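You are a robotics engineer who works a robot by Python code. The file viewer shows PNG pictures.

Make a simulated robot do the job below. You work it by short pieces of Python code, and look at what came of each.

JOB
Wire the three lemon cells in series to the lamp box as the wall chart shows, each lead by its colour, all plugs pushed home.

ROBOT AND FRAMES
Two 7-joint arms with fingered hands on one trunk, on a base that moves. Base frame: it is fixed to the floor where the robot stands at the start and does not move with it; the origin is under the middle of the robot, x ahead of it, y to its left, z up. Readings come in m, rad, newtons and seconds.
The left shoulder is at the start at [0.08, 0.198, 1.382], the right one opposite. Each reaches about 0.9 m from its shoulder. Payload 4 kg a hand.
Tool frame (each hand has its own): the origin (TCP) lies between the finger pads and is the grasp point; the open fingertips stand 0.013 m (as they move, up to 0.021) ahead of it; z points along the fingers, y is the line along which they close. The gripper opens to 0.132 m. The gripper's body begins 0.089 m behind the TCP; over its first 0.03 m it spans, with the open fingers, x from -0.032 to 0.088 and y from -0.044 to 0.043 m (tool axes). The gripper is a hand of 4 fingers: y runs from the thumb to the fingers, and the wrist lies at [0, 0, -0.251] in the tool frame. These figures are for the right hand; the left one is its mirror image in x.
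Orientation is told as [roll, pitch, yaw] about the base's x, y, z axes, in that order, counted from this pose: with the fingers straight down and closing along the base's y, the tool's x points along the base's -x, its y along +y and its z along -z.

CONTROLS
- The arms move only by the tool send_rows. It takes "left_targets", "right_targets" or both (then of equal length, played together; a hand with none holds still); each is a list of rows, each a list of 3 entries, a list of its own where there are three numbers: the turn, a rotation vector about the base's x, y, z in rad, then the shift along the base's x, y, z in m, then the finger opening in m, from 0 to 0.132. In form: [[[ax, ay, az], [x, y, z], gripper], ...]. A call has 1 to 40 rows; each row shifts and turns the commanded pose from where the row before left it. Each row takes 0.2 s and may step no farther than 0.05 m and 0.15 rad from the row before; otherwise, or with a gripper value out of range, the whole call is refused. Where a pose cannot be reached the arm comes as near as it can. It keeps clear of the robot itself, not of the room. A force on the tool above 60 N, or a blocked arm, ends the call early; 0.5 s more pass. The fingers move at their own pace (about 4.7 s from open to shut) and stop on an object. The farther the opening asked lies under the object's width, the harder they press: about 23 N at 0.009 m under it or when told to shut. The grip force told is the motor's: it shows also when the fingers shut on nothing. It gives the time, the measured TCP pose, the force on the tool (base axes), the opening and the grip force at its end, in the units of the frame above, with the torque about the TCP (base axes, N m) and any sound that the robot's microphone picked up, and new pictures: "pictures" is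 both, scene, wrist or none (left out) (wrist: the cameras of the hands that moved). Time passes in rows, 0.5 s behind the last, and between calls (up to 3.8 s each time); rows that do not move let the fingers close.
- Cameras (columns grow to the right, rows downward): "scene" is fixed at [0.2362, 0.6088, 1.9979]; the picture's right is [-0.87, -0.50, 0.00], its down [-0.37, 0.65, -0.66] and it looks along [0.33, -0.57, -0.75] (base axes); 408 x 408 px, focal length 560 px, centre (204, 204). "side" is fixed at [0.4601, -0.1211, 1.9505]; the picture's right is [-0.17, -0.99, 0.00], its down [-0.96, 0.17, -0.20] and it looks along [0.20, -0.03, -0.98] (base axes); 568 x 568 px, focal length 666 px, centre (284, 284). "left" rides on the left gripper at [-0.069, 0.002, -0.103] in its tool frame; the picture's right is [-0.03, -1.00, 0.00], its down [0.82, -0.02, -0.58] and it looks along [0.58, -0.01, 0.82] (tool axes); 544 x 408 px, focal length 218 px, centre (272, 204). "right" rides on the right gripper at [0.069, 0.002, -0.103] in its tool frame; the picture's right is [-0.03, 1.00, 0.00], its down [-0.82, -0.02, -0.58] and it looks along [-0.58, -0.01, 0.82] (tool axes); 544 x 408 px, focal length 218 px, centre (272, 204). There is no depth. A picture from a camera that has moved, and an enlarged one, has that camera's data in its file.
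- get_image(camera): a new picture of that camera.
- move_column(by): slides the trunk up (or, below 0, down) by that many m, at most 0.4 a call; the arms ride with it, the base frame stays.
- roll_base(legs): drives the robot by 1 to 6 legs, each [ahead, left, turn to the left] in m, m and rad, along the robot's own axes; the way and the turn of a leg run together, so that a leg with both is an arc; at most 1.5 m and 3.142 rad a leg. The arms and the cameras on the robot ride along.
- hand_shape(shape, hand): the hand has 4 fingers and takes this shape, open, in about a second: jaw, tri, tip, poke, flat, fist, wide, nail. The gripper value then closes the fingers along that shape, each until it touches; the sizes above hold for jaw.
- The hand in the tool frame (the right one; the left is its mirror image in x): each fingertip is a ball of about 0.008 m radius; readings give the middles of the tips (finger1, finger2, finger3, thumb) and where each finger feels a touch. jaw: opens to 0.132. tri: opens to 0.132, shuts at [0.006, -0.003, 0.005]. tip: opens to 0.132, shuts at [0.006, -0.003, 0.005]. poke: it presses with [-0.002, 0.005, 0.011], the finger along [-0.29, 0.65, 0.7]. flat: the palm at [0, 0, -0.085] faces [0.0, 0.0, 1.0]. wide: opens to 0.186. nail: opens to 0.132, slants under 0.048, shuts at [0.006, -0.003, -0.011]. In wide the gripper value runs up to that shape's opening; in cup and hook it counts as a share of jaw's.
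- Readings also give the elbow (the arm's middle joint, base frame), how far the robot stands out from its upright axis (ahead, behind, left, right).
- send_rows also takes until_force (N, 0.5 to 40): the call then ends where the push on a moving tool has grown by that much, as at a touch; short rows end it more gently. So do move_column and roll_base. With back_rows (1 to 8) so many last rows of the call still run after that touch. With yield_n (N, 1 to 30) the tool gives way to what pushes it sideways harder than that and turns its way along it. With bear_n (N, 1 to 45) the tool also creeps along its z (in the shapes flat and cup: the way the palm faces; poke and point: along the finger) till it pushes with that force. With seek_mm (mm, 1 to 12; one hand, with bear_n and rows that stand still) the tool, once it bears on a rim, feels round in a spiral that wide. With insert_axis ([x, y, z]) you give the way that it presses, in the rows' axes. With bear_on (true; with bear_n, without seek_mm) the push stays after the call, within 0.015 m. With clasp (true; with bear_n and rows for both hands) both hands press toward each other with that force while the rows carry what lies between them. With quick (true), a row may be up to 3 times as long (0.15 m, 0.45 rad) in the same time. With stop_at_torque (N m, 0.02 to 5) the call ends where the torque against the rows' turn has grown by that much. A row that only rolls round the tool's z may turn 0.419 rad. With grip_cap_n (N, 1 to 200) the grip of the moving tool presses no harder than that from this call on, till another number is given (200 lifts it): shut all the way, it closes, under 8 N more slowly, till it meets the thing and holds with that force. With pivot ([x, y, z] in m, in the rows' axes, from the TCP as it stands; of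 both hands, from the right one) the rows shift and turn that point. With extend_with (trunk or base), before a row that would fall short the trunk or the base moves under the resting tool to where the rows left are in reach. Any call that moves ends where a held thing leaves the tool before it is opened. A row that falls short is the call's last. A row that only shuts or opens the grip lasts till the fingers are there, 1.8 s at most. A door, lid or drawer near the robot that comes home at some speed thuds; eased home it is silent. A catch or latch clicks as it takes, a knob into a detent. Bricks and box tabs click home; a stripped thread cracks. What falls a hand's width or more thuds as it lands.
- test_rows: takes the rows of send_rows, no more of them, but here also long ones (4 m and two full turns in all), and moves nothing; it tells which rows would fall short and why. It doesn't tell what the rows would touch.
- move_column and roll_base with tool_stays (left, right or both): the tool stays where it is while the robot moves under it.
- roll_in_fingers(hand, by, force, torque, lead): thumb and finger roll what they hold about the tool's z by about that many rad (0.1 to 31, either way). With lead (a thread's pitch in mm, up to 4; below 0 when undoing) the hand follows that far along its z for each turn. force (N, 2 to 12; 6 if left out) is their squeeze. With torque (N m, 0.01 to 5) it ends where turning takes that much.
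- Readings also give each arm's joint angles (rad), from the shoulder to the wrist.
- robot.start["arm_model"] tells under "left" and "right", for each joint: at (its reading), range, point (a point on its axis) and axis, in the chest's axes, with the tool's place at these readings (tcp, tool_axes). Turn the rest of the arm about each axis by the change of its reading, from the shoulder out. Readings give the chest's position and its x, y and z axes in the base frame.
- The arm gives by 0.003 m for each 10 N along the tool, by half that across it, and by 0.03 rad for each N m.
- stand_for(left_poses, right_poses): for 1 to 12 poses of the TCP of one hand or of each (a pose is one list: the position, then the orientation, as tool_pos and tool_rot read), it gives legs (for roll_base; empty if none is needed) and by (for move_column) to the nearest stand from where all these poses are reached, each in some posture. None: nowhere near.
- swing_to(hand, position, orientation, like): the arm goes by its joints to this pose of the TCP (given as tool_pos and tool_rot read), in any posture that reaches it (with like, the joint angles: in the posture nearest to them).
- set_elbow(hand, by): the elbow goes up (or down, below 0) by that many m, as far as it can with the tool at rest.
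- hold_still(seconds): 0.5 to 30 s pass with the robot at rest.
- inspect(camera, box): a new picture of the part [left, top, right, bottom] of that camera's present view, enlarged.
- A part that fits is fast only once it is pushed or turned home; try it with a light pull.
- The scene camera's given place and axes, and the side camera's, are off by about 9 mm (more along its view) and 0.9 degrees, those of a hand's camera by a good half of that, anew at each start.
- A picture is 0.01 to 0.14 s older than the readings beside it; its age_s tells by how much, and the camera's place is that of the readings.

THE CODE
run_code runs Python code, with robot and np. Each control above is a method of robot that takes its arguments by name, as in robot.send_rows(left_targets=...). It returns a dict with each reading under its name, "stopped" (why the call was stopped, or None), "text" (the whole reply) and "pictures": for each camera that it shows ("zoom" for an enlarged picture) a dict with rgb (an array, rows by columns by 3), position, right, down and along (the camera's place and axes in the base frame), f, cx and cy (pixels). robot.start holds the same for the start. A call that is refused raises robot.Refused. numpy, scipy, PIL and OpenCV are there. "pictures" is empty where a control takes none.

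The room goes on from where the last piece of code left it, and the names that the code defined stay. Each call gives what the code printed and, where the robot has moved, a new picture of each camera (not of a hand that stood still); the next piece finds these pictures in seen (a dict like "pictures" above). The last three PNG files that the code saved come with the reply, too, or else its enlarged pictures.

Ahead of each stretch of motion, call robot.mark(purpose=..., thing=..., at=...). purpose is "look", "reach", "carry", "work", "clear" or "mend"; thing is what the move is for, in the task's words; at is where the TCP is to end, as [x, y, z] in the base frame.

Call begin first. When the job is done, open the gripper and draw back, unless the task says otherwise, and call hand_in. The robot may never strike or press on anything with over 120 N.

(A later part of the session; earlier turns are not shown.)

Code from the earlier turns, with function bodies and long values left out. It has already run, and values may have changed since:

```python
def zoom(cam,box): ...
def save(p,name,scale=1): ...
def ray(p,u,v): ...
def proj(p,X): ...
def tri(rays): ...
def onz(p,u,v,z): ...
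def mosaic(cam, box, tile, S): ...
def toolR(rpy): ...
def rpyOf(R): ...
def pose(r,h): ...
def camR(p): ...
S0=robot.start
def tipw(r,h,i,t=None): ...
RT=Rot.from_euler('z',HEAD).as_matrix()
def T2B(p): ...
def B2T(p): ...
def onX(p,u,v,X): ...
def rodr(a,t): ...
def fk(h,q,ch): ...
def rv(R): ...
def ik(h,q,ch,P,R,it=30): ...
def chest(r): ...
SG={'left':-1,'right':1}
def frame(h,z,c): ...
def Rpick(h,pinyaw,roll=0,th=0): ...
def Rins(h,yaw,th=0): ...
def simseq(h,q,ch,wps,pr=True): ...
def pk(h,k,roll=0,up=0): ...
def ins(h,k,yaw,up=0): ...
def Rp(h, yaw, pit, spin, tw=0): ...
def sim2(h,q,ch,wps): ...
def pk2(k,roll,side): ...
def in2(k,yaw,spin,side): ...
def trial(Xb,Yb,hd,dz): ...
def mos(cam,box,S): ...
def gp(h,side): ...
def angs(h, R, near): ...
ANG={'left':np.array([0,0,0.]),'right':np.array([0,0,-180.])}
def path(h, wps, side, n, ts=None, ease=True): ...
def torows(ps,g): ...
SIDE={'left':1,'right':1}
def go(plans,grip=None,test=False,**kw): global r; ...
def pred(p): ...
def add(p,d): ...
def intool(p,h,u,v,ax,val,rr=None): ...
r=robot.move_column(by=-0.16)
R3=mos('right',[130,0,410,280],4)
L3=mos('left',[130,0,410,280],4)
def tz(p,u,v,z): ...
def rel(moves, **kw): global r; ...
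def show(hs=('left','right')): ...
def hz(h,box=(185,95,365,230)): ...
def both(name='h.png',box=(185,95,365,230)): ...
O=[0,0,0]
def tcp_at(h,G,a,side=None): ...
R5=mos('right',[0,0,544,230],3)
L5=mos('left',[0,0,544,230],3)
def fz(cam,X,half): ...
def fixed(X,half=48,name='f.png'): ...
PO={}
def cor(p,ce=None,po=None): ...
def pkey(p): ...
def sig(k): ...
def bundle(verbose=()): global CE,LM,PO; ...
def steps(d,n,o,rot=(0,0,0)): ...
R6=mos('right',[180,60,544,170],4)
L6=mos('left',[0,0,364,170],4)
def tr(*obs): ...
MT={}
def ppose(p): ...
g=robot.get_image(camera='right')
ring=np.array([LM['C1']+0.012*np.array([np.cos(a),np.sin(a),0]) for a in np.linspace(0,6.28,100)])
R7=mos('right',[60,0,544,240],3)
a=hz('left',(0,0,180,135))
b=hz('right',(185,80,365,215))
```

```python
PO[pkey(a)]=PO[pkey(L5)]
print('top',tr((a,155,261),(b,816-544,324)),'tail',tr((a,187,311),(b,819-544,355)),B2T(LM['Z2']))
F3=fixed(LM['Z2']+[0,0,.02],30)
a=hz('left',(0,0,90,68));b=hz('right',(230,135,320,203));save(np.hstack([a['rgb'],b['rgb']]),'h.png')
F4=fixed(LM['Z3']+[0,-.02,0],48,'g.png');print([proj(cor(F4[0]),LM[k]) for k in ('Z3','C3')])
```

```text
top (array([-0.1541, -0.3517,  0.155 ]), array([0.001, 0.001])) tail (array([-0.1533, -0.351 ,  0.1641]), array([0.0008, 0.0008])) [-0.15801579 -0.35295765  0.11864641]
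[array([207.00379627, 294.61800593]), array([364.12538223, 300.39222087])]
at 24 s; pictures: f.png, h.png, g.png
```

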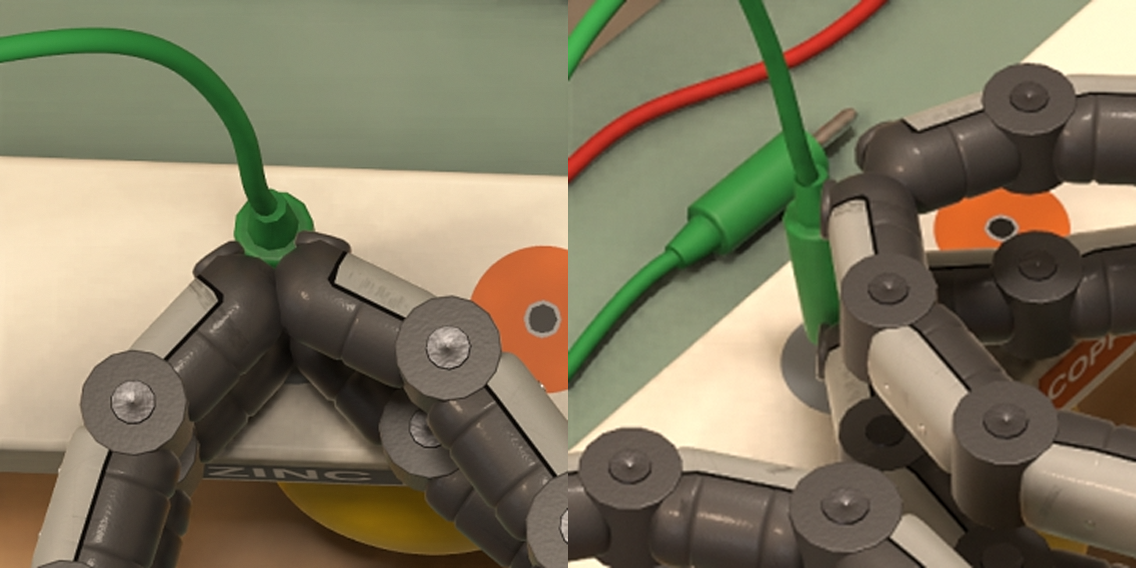

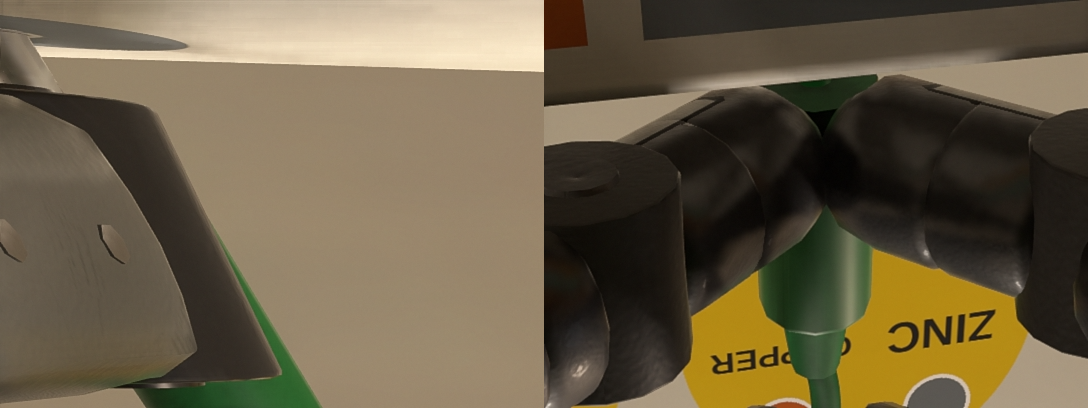

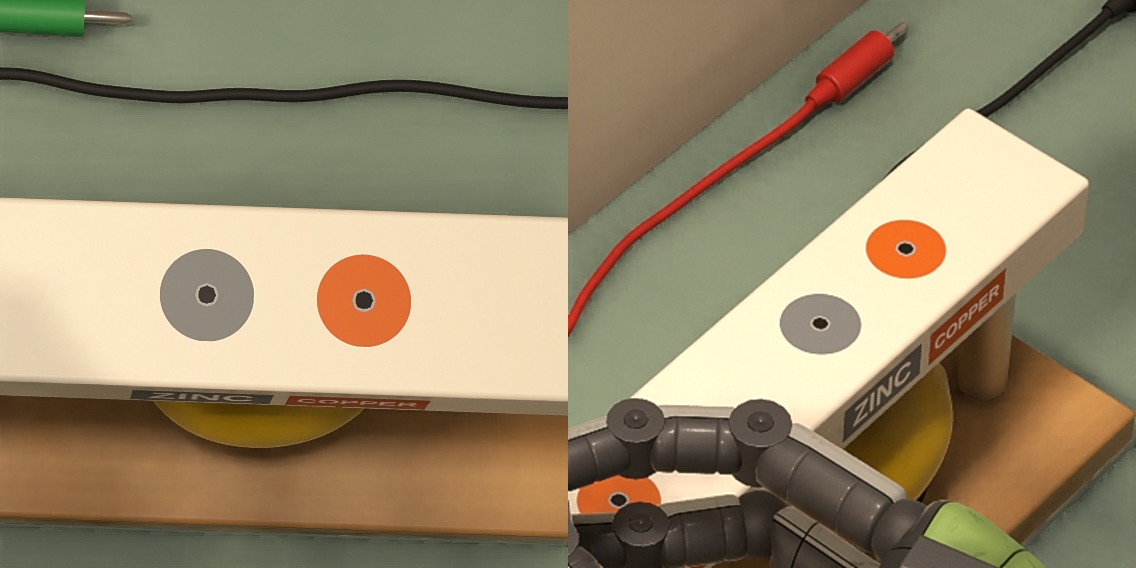

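```python
def G(h):
    P,R=pose(r,h);return B2T(P+R@gp(h,SIDE[h]))
robot.mark(purpose='work',thing='green plug in zinc socket of lemon 2: firm grip to push it home',at=tcp_at('right',[-.1565,-.3527,.139],[14,90,-180]))
d=np.array([-.1565,-.3530,.1465])-G('right')
rel({'right':[(O,.016)]+[([.001,0,.004],.016),([d[0]*.5,d[1]*.5,.005],.016),([d[0]*.5-.001,d[1]*.5,d[2]-.009],.016),(O,0),(O,0),(O,0)]})
a=hz('left',(0,0,180,135));b=hz('right',(185,80,365,215));save(np.hstack([a['rgb'],b['rgb']]),'h.png')
F3=fixed(LM['Z2']+[0,0,.02],30)
```

```text
t 28.6 chest z 1.228 []
right G [-0.1558 -0.3514  0.1431] rot err [-0.    -0.003 -0.008] F [ 0.3 -1.8 -0.6] T [-0.03 -0.05  0.01] open 0.0017 23.3 q [-0.69 -0.3   0.32  2.04  2.13  0.75  2.07]
    [[0.0166, 0.011, 0.0047], [-0.0188, 0.0064, 0.0049], [-0.0193, -0.0044, 0.0047], [0.0181, -0.0103, 0.0049]] {'right_mean force': [0.55, -0.67, 0.27], 'right_touch': [[0.0174, 0.0064, 0.0044], None, None, [0.0181, -0.0066, 0.0039]]}
at 29 s; pictures: scene, right, left, side, h.png, f.png
```

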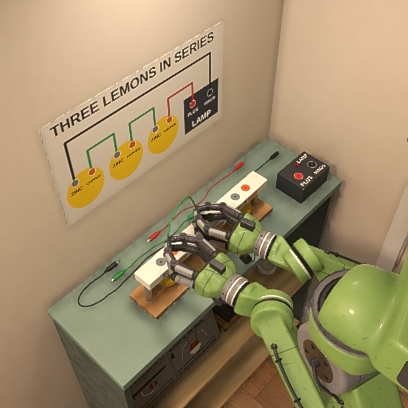

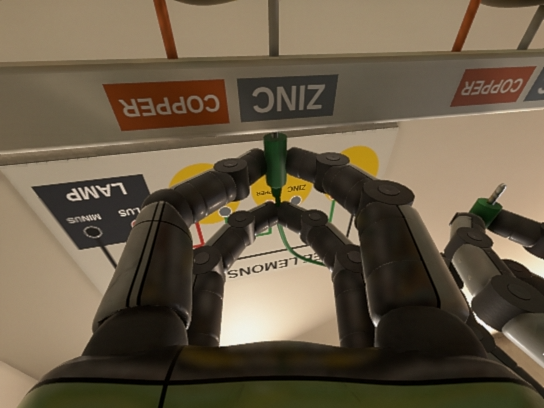

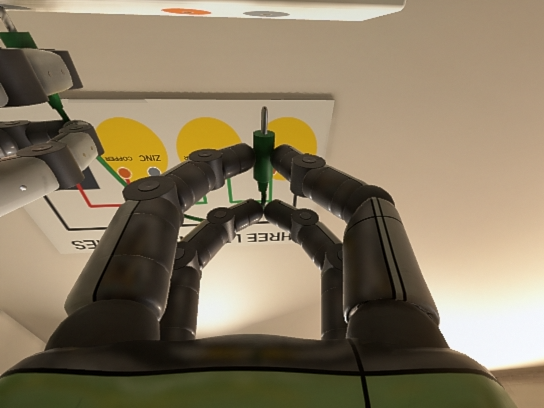

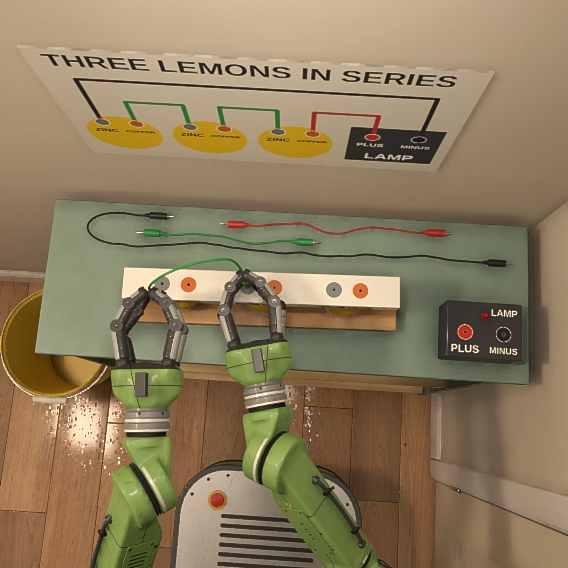

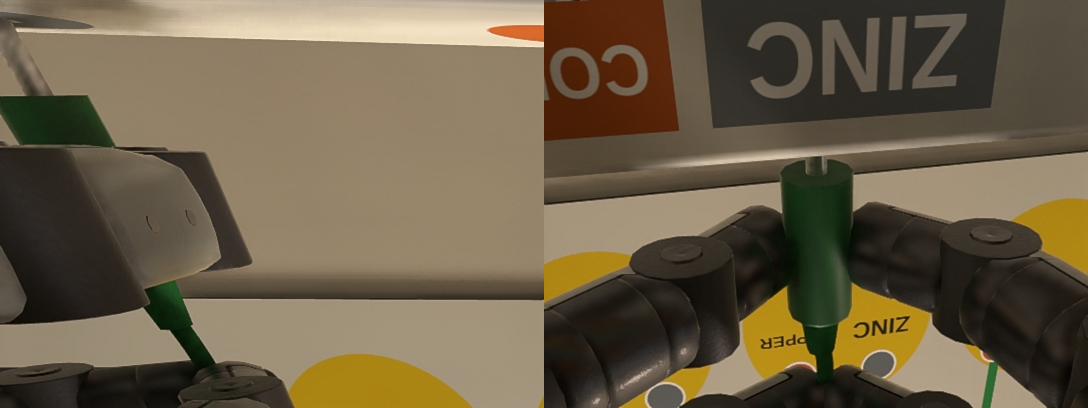

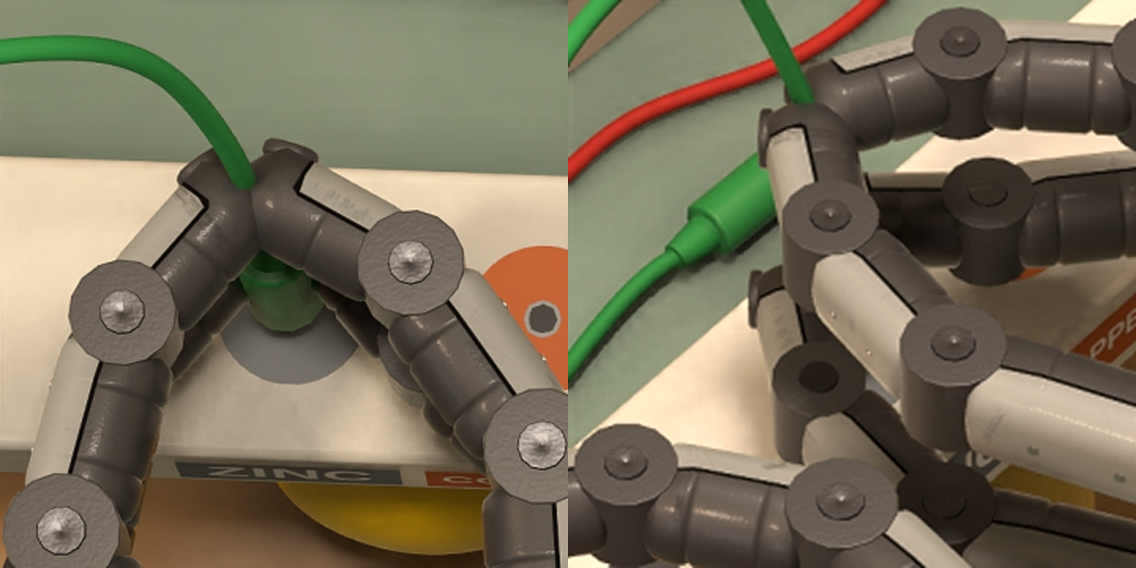

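```python
PO[pkey(a)]=PO[pkey(L5)]
print('face',tr((a,40,96),(b,817-544,173)),'tail',tr((a,175,325),(b,821-544,349)))
rel({'right':steps([-.0005,-.001,-.002],2,0)+steps([0,0,-.012],8,0)},until_force=18)
a=hz('left',(0,0,180,135));b=hz('right',(185,80,365,215));save(np.hstack([a['rgb'],b['rgb']]),'h.png')
```

```text
face (array([-0.1572, -0.3528,  0.1286]), array([0., 0.])) tail (array([-0.1555, -0.3517,  0.1654]), array([0.0003, 0.0003]))
t 31.1 chest z 1.2273 []
right G [-0.1574 -0.3514  0.1374] rot err [ 0.005 -0.016 -0.006] F [ 1.1  0.6 10.8] T [ 0.   -0.1  -0.01] open 0.0017 22.4 q [-0.69 -0.3   0.3   2.03  2.1   0.71  2.13]
    [[0.0166, 0.011, 0.0047], [-0.0188, 0.0064, 0.0049], [-0.0193, -0.0044, 0.0047], [0.0181, -0.0103, 0.0049]] {'right_touch': [[0.0182, 0.0053, 0.0041], None, None, [0.018, -0.0062, 0.0043]]}
at 31 s; pictures: scene, right, left, side, h.png
```

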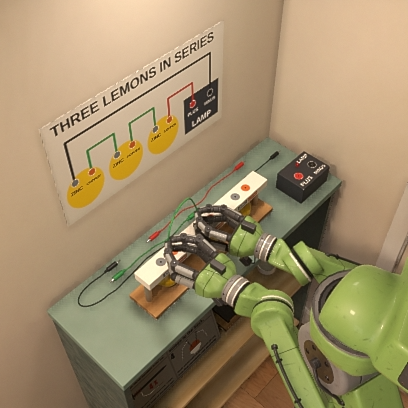

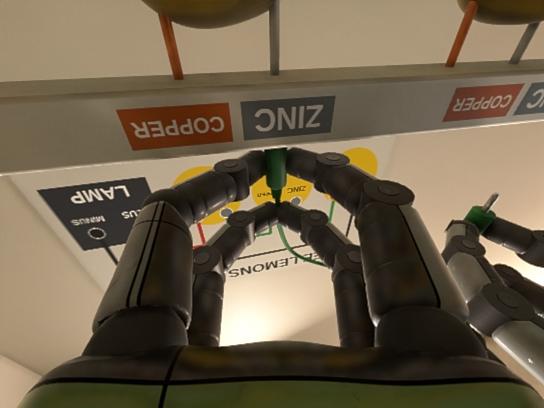

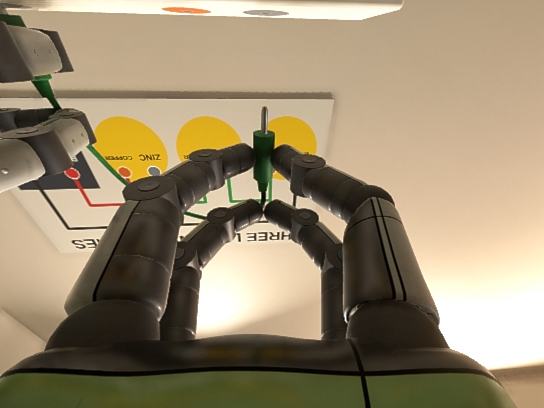

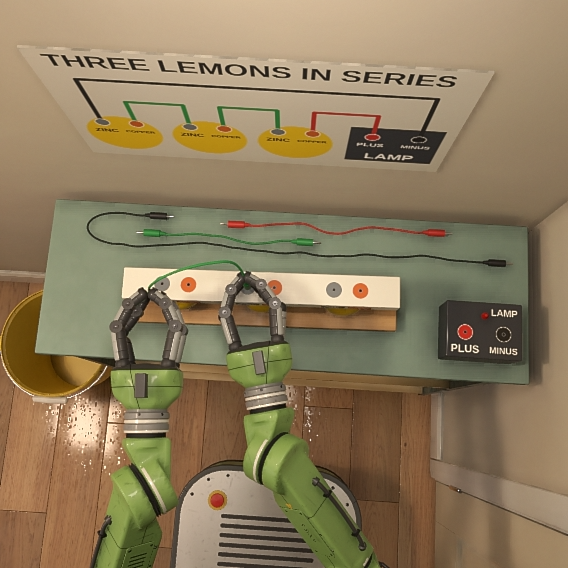

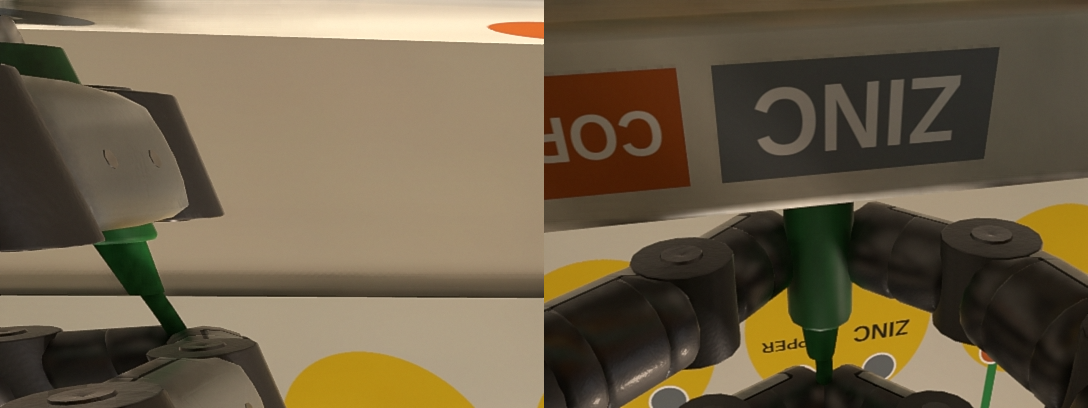

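```python
rel({'right':steps([0,0,-.012],8,0,[-.004,.016,0])},until_force=9)
a=hz('left',(0,0,180,135));b=hz('right',(185,80,365,215));save(np.hstack([a['rgb'],b['rgb']]),'h.png')
```

```text
t 33.2 chest z 1.2271 ['heard: snap', "stopped in row 7 (right hand): the force on the tool changed by as much as was asked; the commanded pose now lies on the row's line, as far along as the tool got"]
right G [-0.1577 -0.3541  0.1331] rot err [ 0.005 -0.002 -0.005] F [-0.6 -0.4  3.6] T [ 0.03 -0.05  0.  ] open 0.0017 22.9 q [-0.69 -0.3   0.3   2.03  2.12  0.72  2.12]
    [[0.0166, 0.011, 0.0047], [-0.0188, 0.0064, 0.0049], [-0.0193, -0.0044, 0.0047], [0.0181, -0.0103, 0.0049]] {'right_touch': [[0.0176, 0.0061, 0.0032], None, None, [0.0177, -0.0063, 0.0041]]}
at 33 s; pictures: scene, right, left, side, h.png
```

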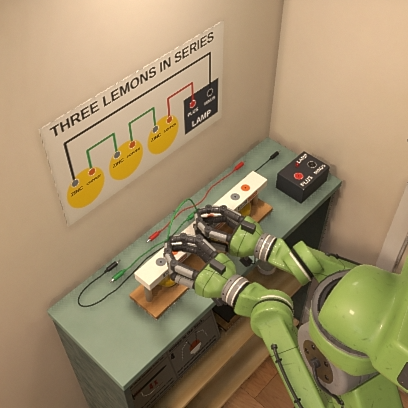

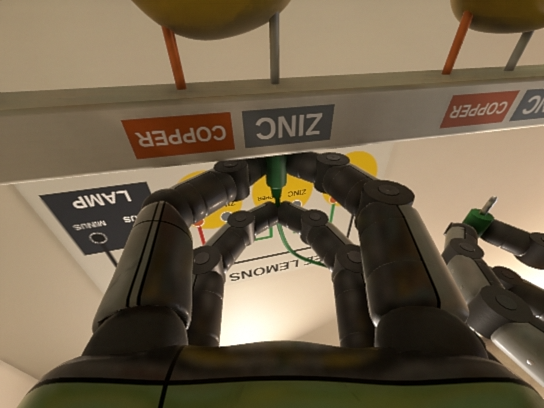

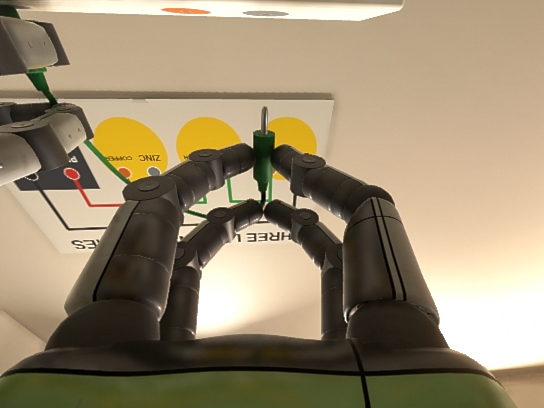

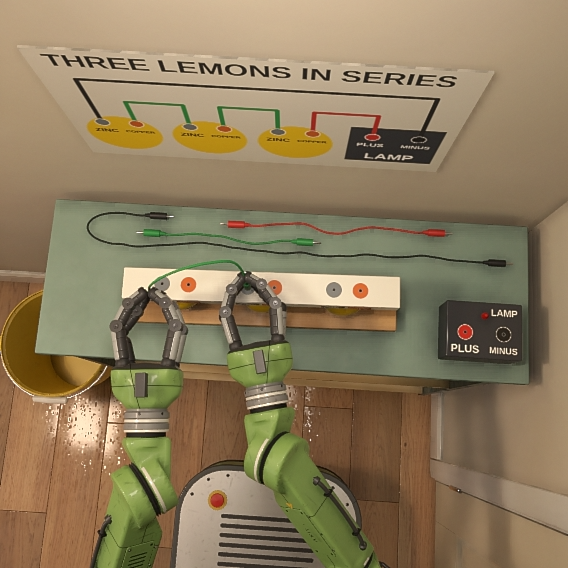

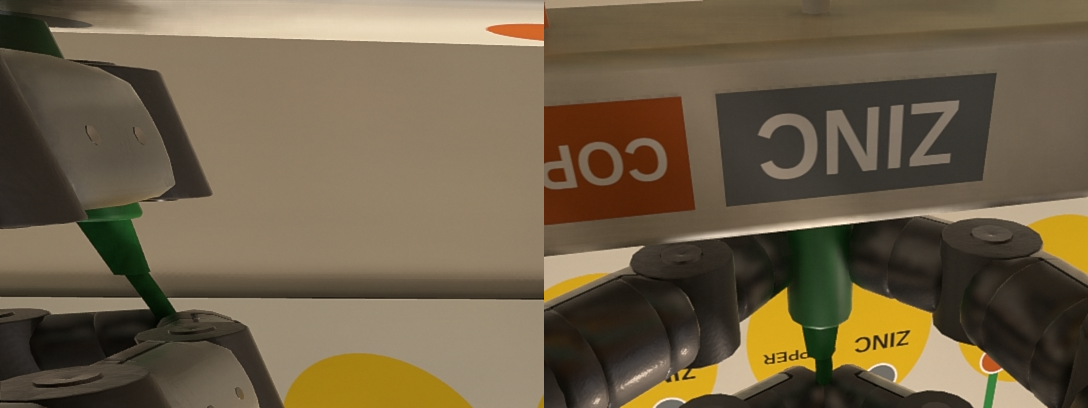

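```python
robot.mark(purpose='work',thing='light pull on green plug in zinc socket of lemon 2',at=r['right_tool_pos'])
rel({'right':steps([0,0,.0045],3,0)+[(O,0),(O,0)]},until_force=7)
a2=hz('left',(0,0,180,135));save(np.hstack([a['rgb'],a2['rgb']]),'h.png')
```

```text
t 34.9 chest z 1.2284 []
right G [-0.1562 -0.3527  0.1339] rot err [ 0.002  0.018 -0.006] F [-1.2  0.7  0.4] T [ 0.02 -0.04  0.02] open 0.0017 22.9 q [-0.69 -0.31  0.32  2.03  2.15  0.75  2.07]
    [[0.0166, 0.011, 0.0047], [-0.0188, 0.0064, 0.0049], [-0.0193, -0.0044, 0.0047], [0.0181, -0.0103, 0.0049]] {'right_mean force': [-0.26, 1.02, 0.14], 'right_touch': [[0.0184, 0.0058, 0.0042], None, None, [0.018, -0.006, 0.0039]]}
at 35 s; pictures: scene, right, left, side, h.png
```

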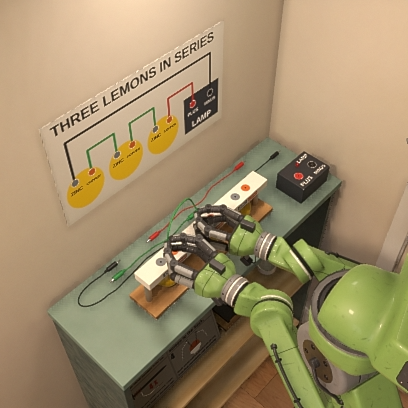

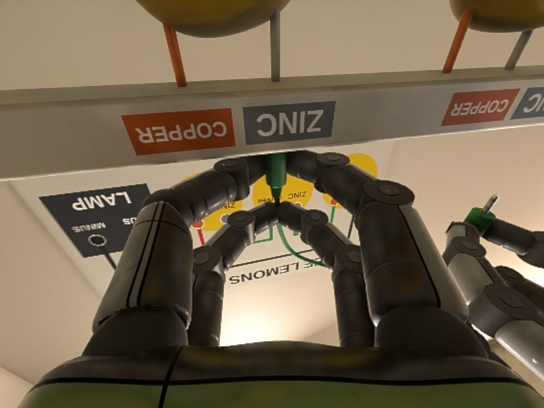

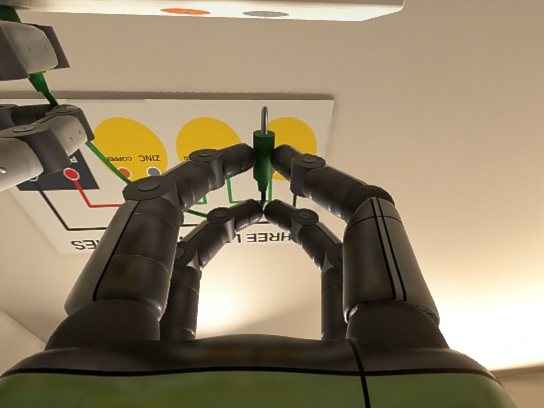

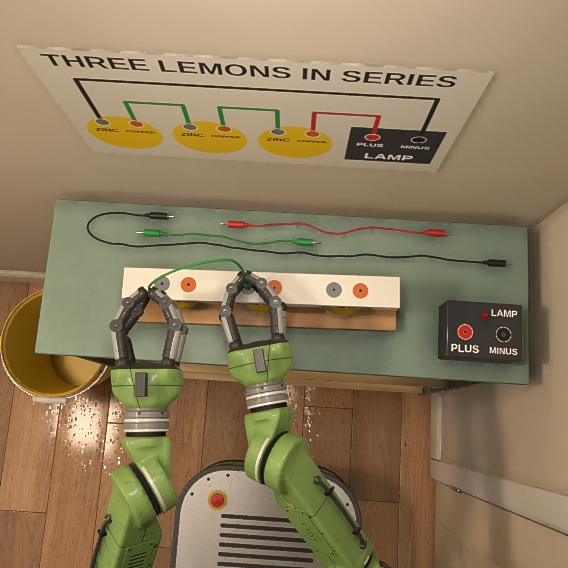

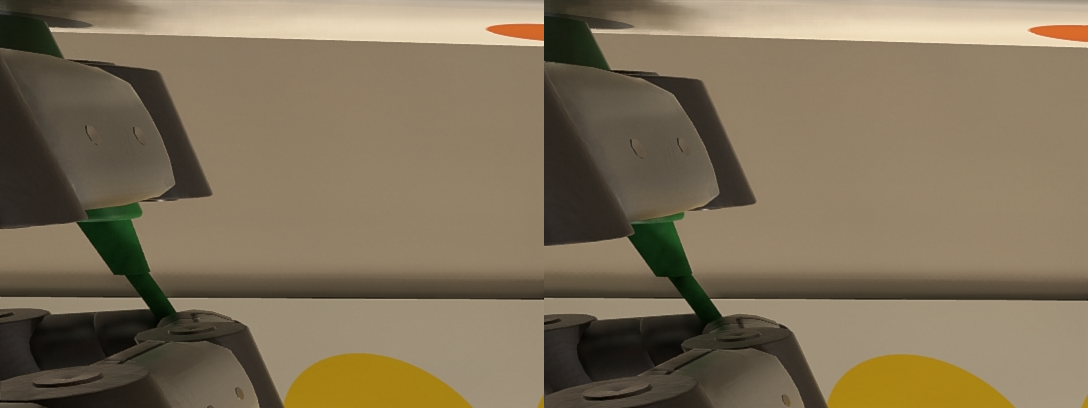

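```python
rel({'right':steps([0,0,.003],2,0)+[(O,0),(O,0)]})
a2=hz('left',(0,0,180,135));save(np.hstack([a['rgb'],a2['rgb']]),'h.png')
```

```text
t 35.7 chest z 1.2285 []
right G [-0.1556 -0.3519  0.137 ] rot err [ 0.002  0.015 -0.006] F [ 0.3  1.3 -2.6] T [-0.02 -0.01  0.  ] open 0.0017 22.9 q [-0.69 -0.31  0.33  2.04  2.16  0.76  2.06]
    [[0.0166, 0.011, 0.0047], [-0.0188, 0.0064, 0.0049], [-0.0193, -0.0044, 0.0047], [0.0189, -0.01, 0.0049]] {'right_mean force': [-0.51, 0.46, -3.03], 'right_touch': [[0.0182, 0.0058, 0.0038], None, None, [0.0179, -0.0065, 0.0036]]}
at 36 s; pictures: scene, right, left, side, h.png
```

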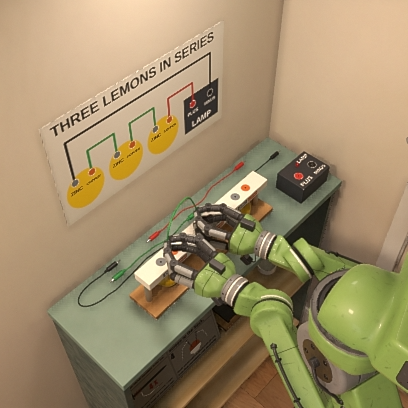

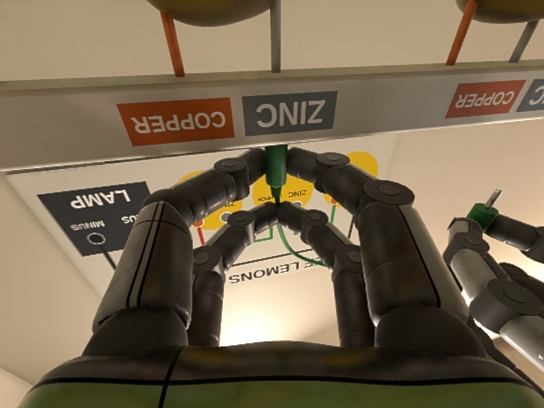

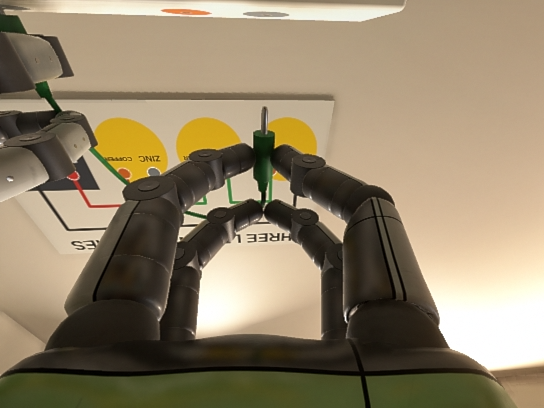

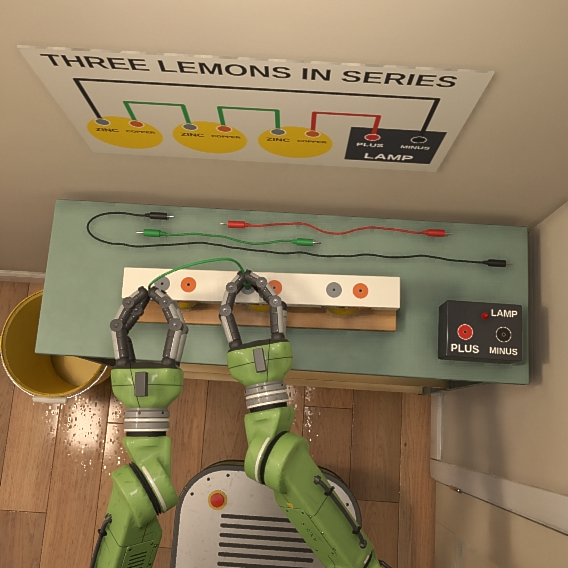

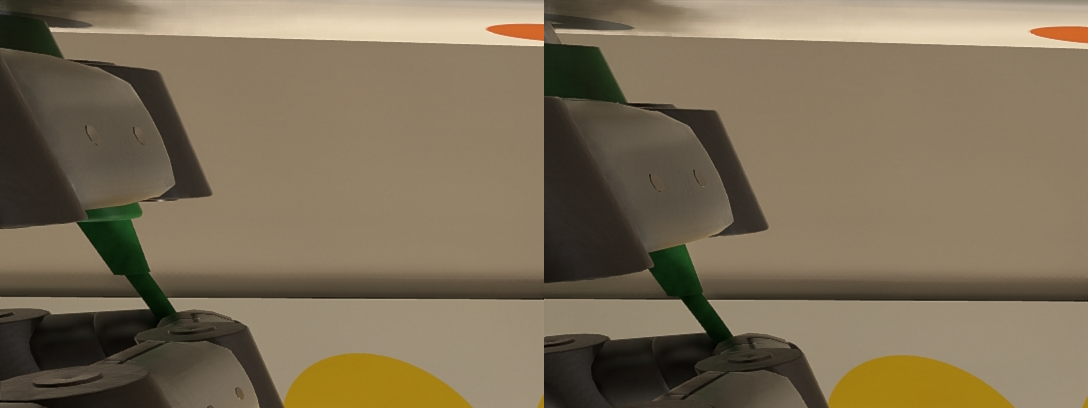

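```python
robot.mark(purpose='work',thing='green plug back onto its seat in zinc socket of lemon 2',at=(np.array(r['right_tool_pos'])-[0,0,.004]).tolist())
rel({'right':steps([-.0005,-.0005,-.004],3,0,[0,-.006,0])+[(O,0),(O,0)]})
a2=hz('left',(0,0,180,135));save(np.hstack([a['rgb'],a2['rgb']]),'h.png')
```

```text
t 36.8 chest z 1.2286 []
right G [-0.156  -0.3528  0.1384] rot err [-0.003  0.006 -0.005] F [1.6 0.4 0.1] T [ 0.01 -0.09  0.01] open 0.0017 23.4 q [-0.69 -0.31  0.32  2.04  2.15  0.75  2.07]
    [[0.0166, 0.011, 0.0047], [-0.0188, 0.0064, 0.0049], [-0.0193, -0.0044, 0.0047], [0.0172, -0.0105, 0.005]] {'right_mean force': [1.11, -0.06, -0.21], 'right_touch': [[0.0178, 0.0055, 0.0044], None, None, [0.0173, -0.0062, 0.0045]]}
at 37 s; pictures: scene, right, left, side, h.png
```

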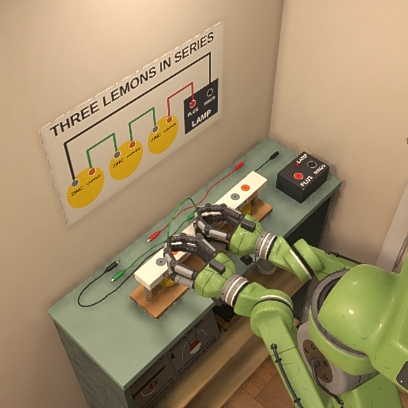

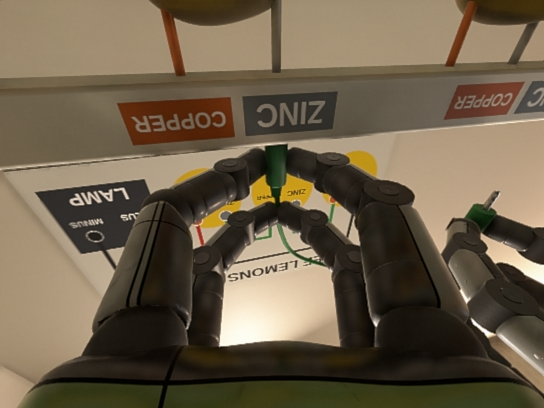

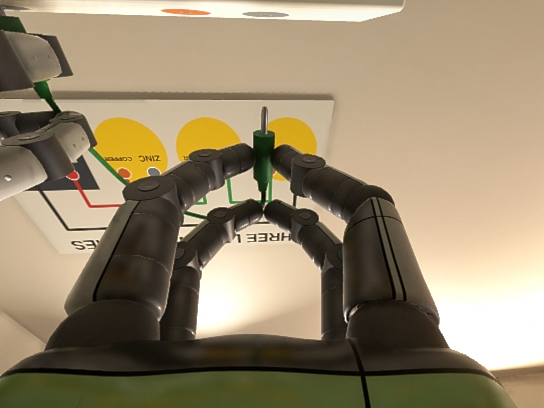

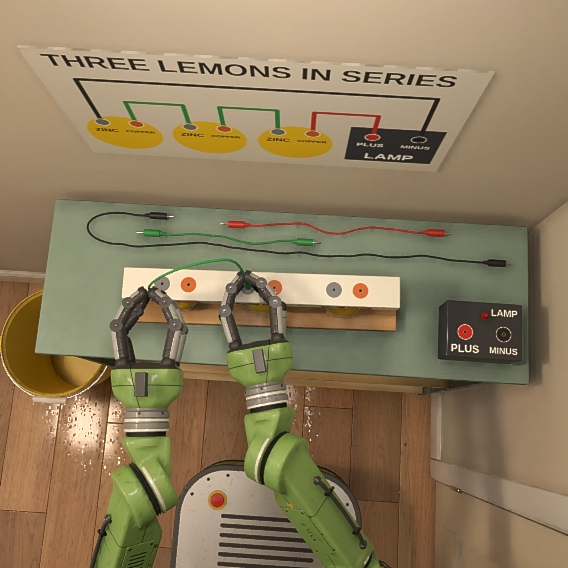

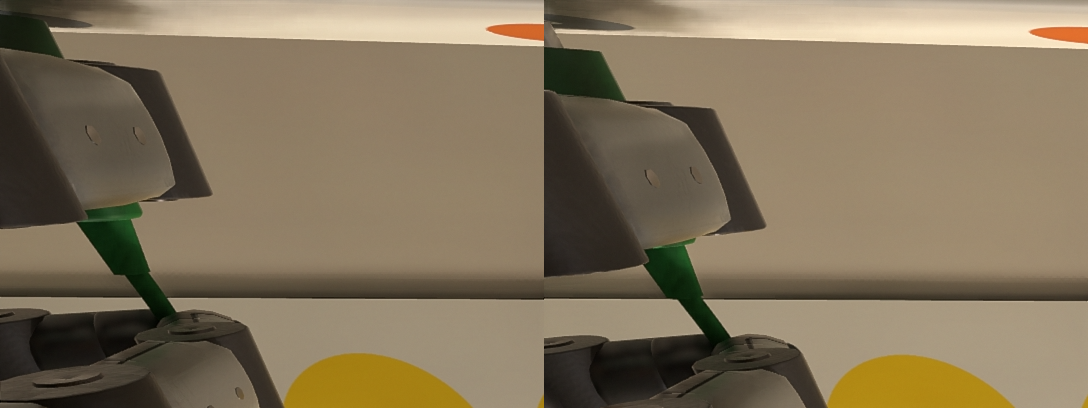

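```python
rel({'right':steps([0,0,-.008],5,0)+[(O,0),(O,0)]},until_force=16)
a2=hz('left',(0,0,180,135));save(np.hstack([a['rgb'],a2['rgb']]),'h.png')
```

```text
t 38.4 chest z 1.2284 []
right G [-0.1564 -0.3526  0.1329] rot err [ 0.001 -0.005 -0.004] F [ 1.7 -0.2  7.2] T [ 0.05 -0.08 -0.04] open 0.0017 23.2 q [-0.69 -0.3   0.3   2.03  2.13  0.72  2.11]
    [[0.0166, 0.011, 0.0047], [-0.0188, 0.0064, 0.0049], [-0.0193, -0.0044, 0.0047], [0.0172, -0.0105, 0.005]] {'right_mean force': [1.63, 0.72, 7.73], 'right_touch': [[0.0186, 0.0065, 0.0041], None, None, [0.0182, -0.0057, 0.0038]]}
at 38 s; pictures: scene, right, left, side, h.png
```

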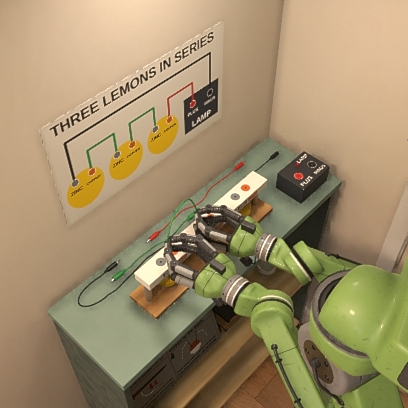

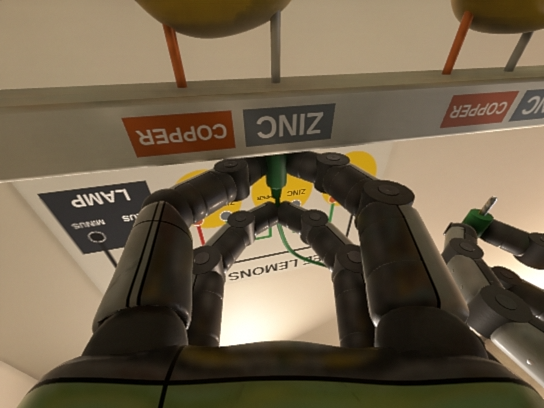

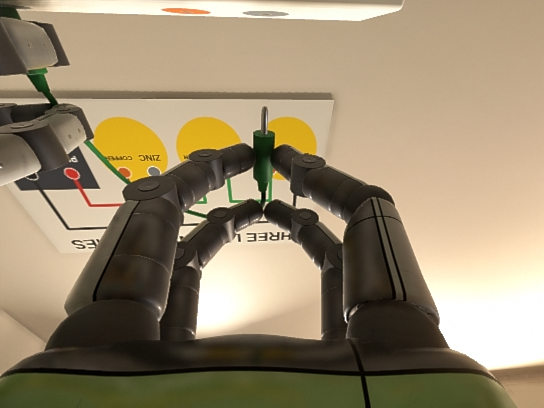

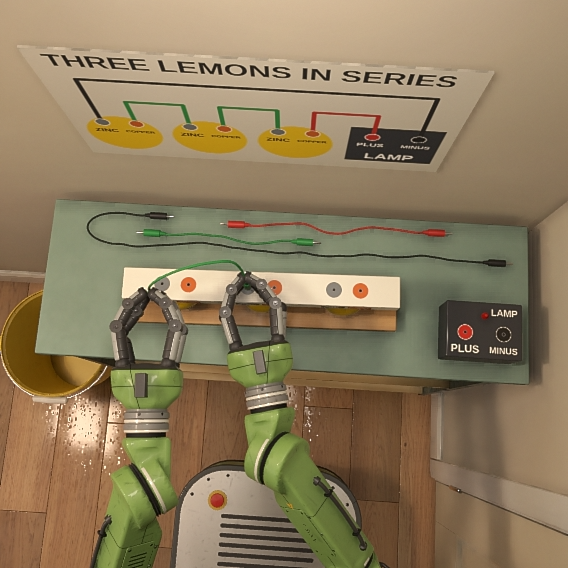

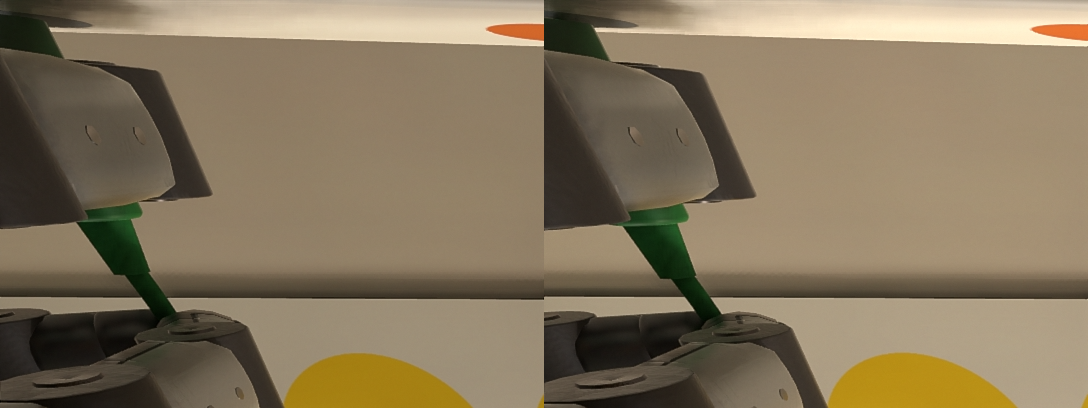

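```python
rel({'right':steps([-.0005,0,-.008],5,0,[0,.006,0])},until_force=9)
a2=hz('left',(0,0,180,135));save(np.hstack([a['rgb'],a2['rgb']]),'h.png')
```

```text
t 40.2 chest z 1.2282 ["stopped in row 5 (right hand): the force on the tool changed by as much as was asked; the commanded pose now lies on the row's line, as far along as the tool got"]
right G [-0.1562 -0.3526  0.1326] rot err [ 0.006 -0.006 -0.003] F [-0.4  1.8  2.6] T [ 0.04 -0.02  0.02] open 0.0017 23.3 q [-0.69 -0.31  0.3   2.03  2.12  0.71  2.12]
    [[0.0166, 0.011, 0.0047], [-0.0188, 0.0064, 0.0049], [-0.0193, -0.0044, 0.0047], [0.0172, -0.0105, 0.005]] {'right_touch': [[0.0174, 0.0061, 0.0034], None, None, [0.0181, -0.0059, 0.0042]]}
at 40 s; pictures: scene, right, side, h.png
```

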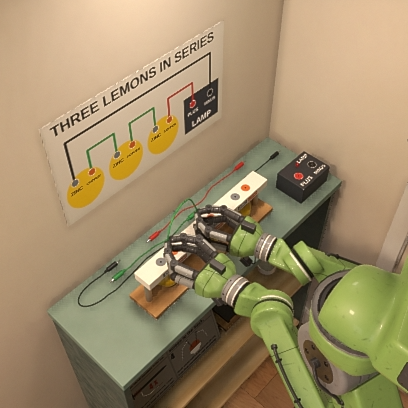

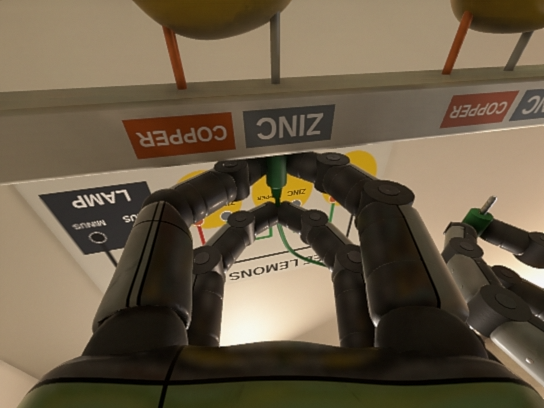

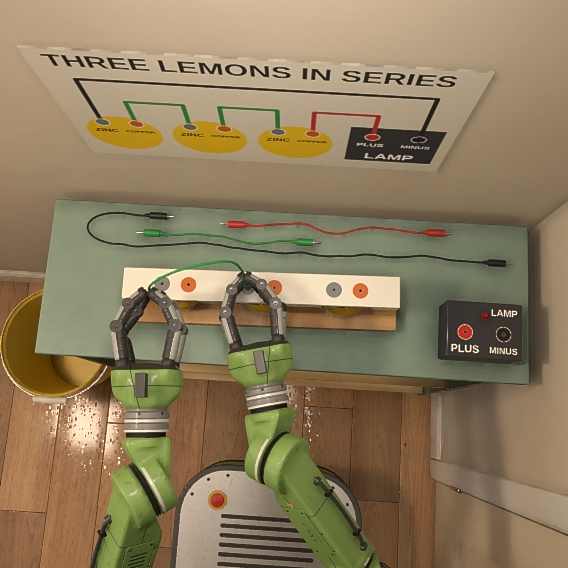

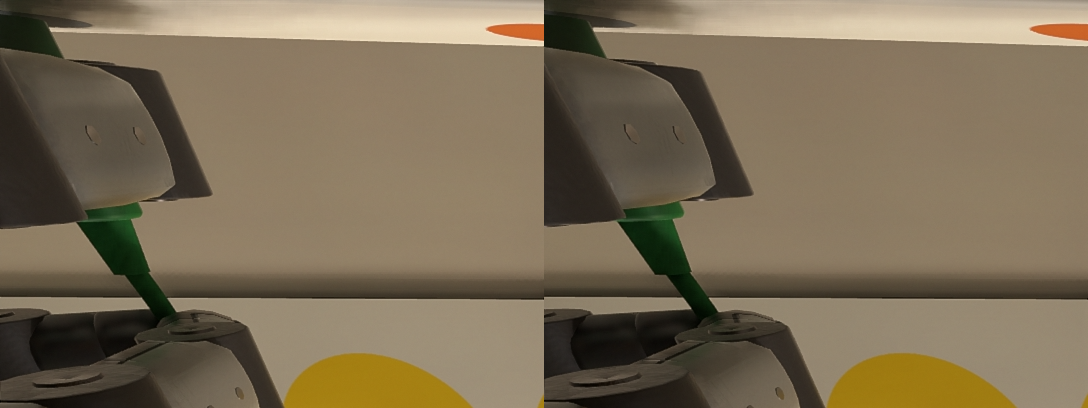

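```python
robot.mark(purpose='clear',thing='green plug in zinc socket of lemon 2',at=tcp_at('right',[-.20,-.385,.19],[16,90,-180]))
ps,an=path('right',[([-.182,-.359,.140],[14,90,-180]),([-.20,-.385,.19],[16,90,-180])],1,7,ts=[.4,1])
go({'right':([ps[0]]+ps,an)},{'right':.022})
robot.mark(purpose='carry',thing='green plug to copper socket of lemon 1',at=tcp_at('left',B2T(LM['C1'])+[-.006,0,.022],[4,90,180]))
g=G('left');d=B2T(LM['C1'])-B2T(LM['aLt'])
go({'left':path('left',[(g+[d[0]*.8,d[1]*.8,-.014],ANG['left']),(g+d+[0,0,.007],ANG['left'])],1,8)})
def at(h,X,w=120):
    p=robot.get_image(camera=h)['pictures'][h];p['cam']=h
    c=proj(cor(p),X);x=int(np.clip(c[0]-w/2,0,544-w));y=int(np.clip(c[1]-w*3/8,0,408-w*3//4))
    return hz(h,(x,y,x+w,y+w*3//4))
def pair(X,wl=120,wr=120,name='h.png'):
    a,b=at('left',X,wl),at('right',X,wr);b['cx']+=544;a['rgb']=b['rgb']=np.hstack([a['rgb'],b['rgb']]);save(a,name);return a,b
L8=mos('left',[0,0,480,160],3);R8=mos('right',[64,0,544,160],3);save(np.vstack([L8['rgb'],R8['rgb']]),'lr.png');pred(L8);pred(R8)
for k in ('Z2','C1','Z1'): print(k,proj(cor(L8),LM[k]-[0,0,.03]))
```

```text
t 42.9 chest z 1.2283 []
right G [-0.202  -0.3853  0.1907] rot err [-0.01   0.013 -0.005] F [0.6 0.6 0.8] T [-0.02 -0.    0.01] open 0.0233 0.1 q [-0.66 -0.49  0.45  2.25  2.32  0.86  1.81]
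    [[0.0181, 0.0189, 0.0055], [-0.0174, 0.0197, 0.0067], [-0.0174, -0.0194, 0.0045], [0.0188, -0.0189, 0.0049]] {}
t 45.5 chest z 1.227 []
left G [-0.1656 -0.2629  0.1514] rot err [0.004 0.    0.004] F [-0.3  0.4 -0.4] T [-0.01  0.02  0.03] open 0.0029 0.7 q [-0.42 -0.54  0.41  2.18  2.07  0.78  2.11]
    [[-0.0178, 0.0121, 0.0067], [0.0181, 0.0078, 0.0051], [0.0179, -0.0086, 0.0042], [-0.0185, -0.0108, 0.0058]] {'left_touch': [[-0.0176, 0.0055, 0.008], None, None, [-0.0181, -0.0058, 0.0094]]}
left {'Z1': [1033.0, 295.0], 'C1': [796.0, 292.0], 'Z2': [226.0, 284.0], 'barBL': [1284.0, 276.0]}
right {'Z1': [1273.0, 40.0], 'C1': [1129.0, 35.0], 'Z2': [735.0, 23.0], 'C2': [522.0, 17.0], 'barBL': [1356.0, 57.0], 'chZ1': [889.0, 470.0], 'aLt': [1307.0, 247.0], 'aLf': [1271.0, 312.0], 'aRt': [722.0, 256.0], 'aRf': [718.0, 321.0]}
Z2 [110.70392378  31.60736788]
C1 [796.69632598  54.48347261]
Z1 [1078.24584115   63.80276714]
at 46 s; pictures: scene, right, left, side, lr.png
```

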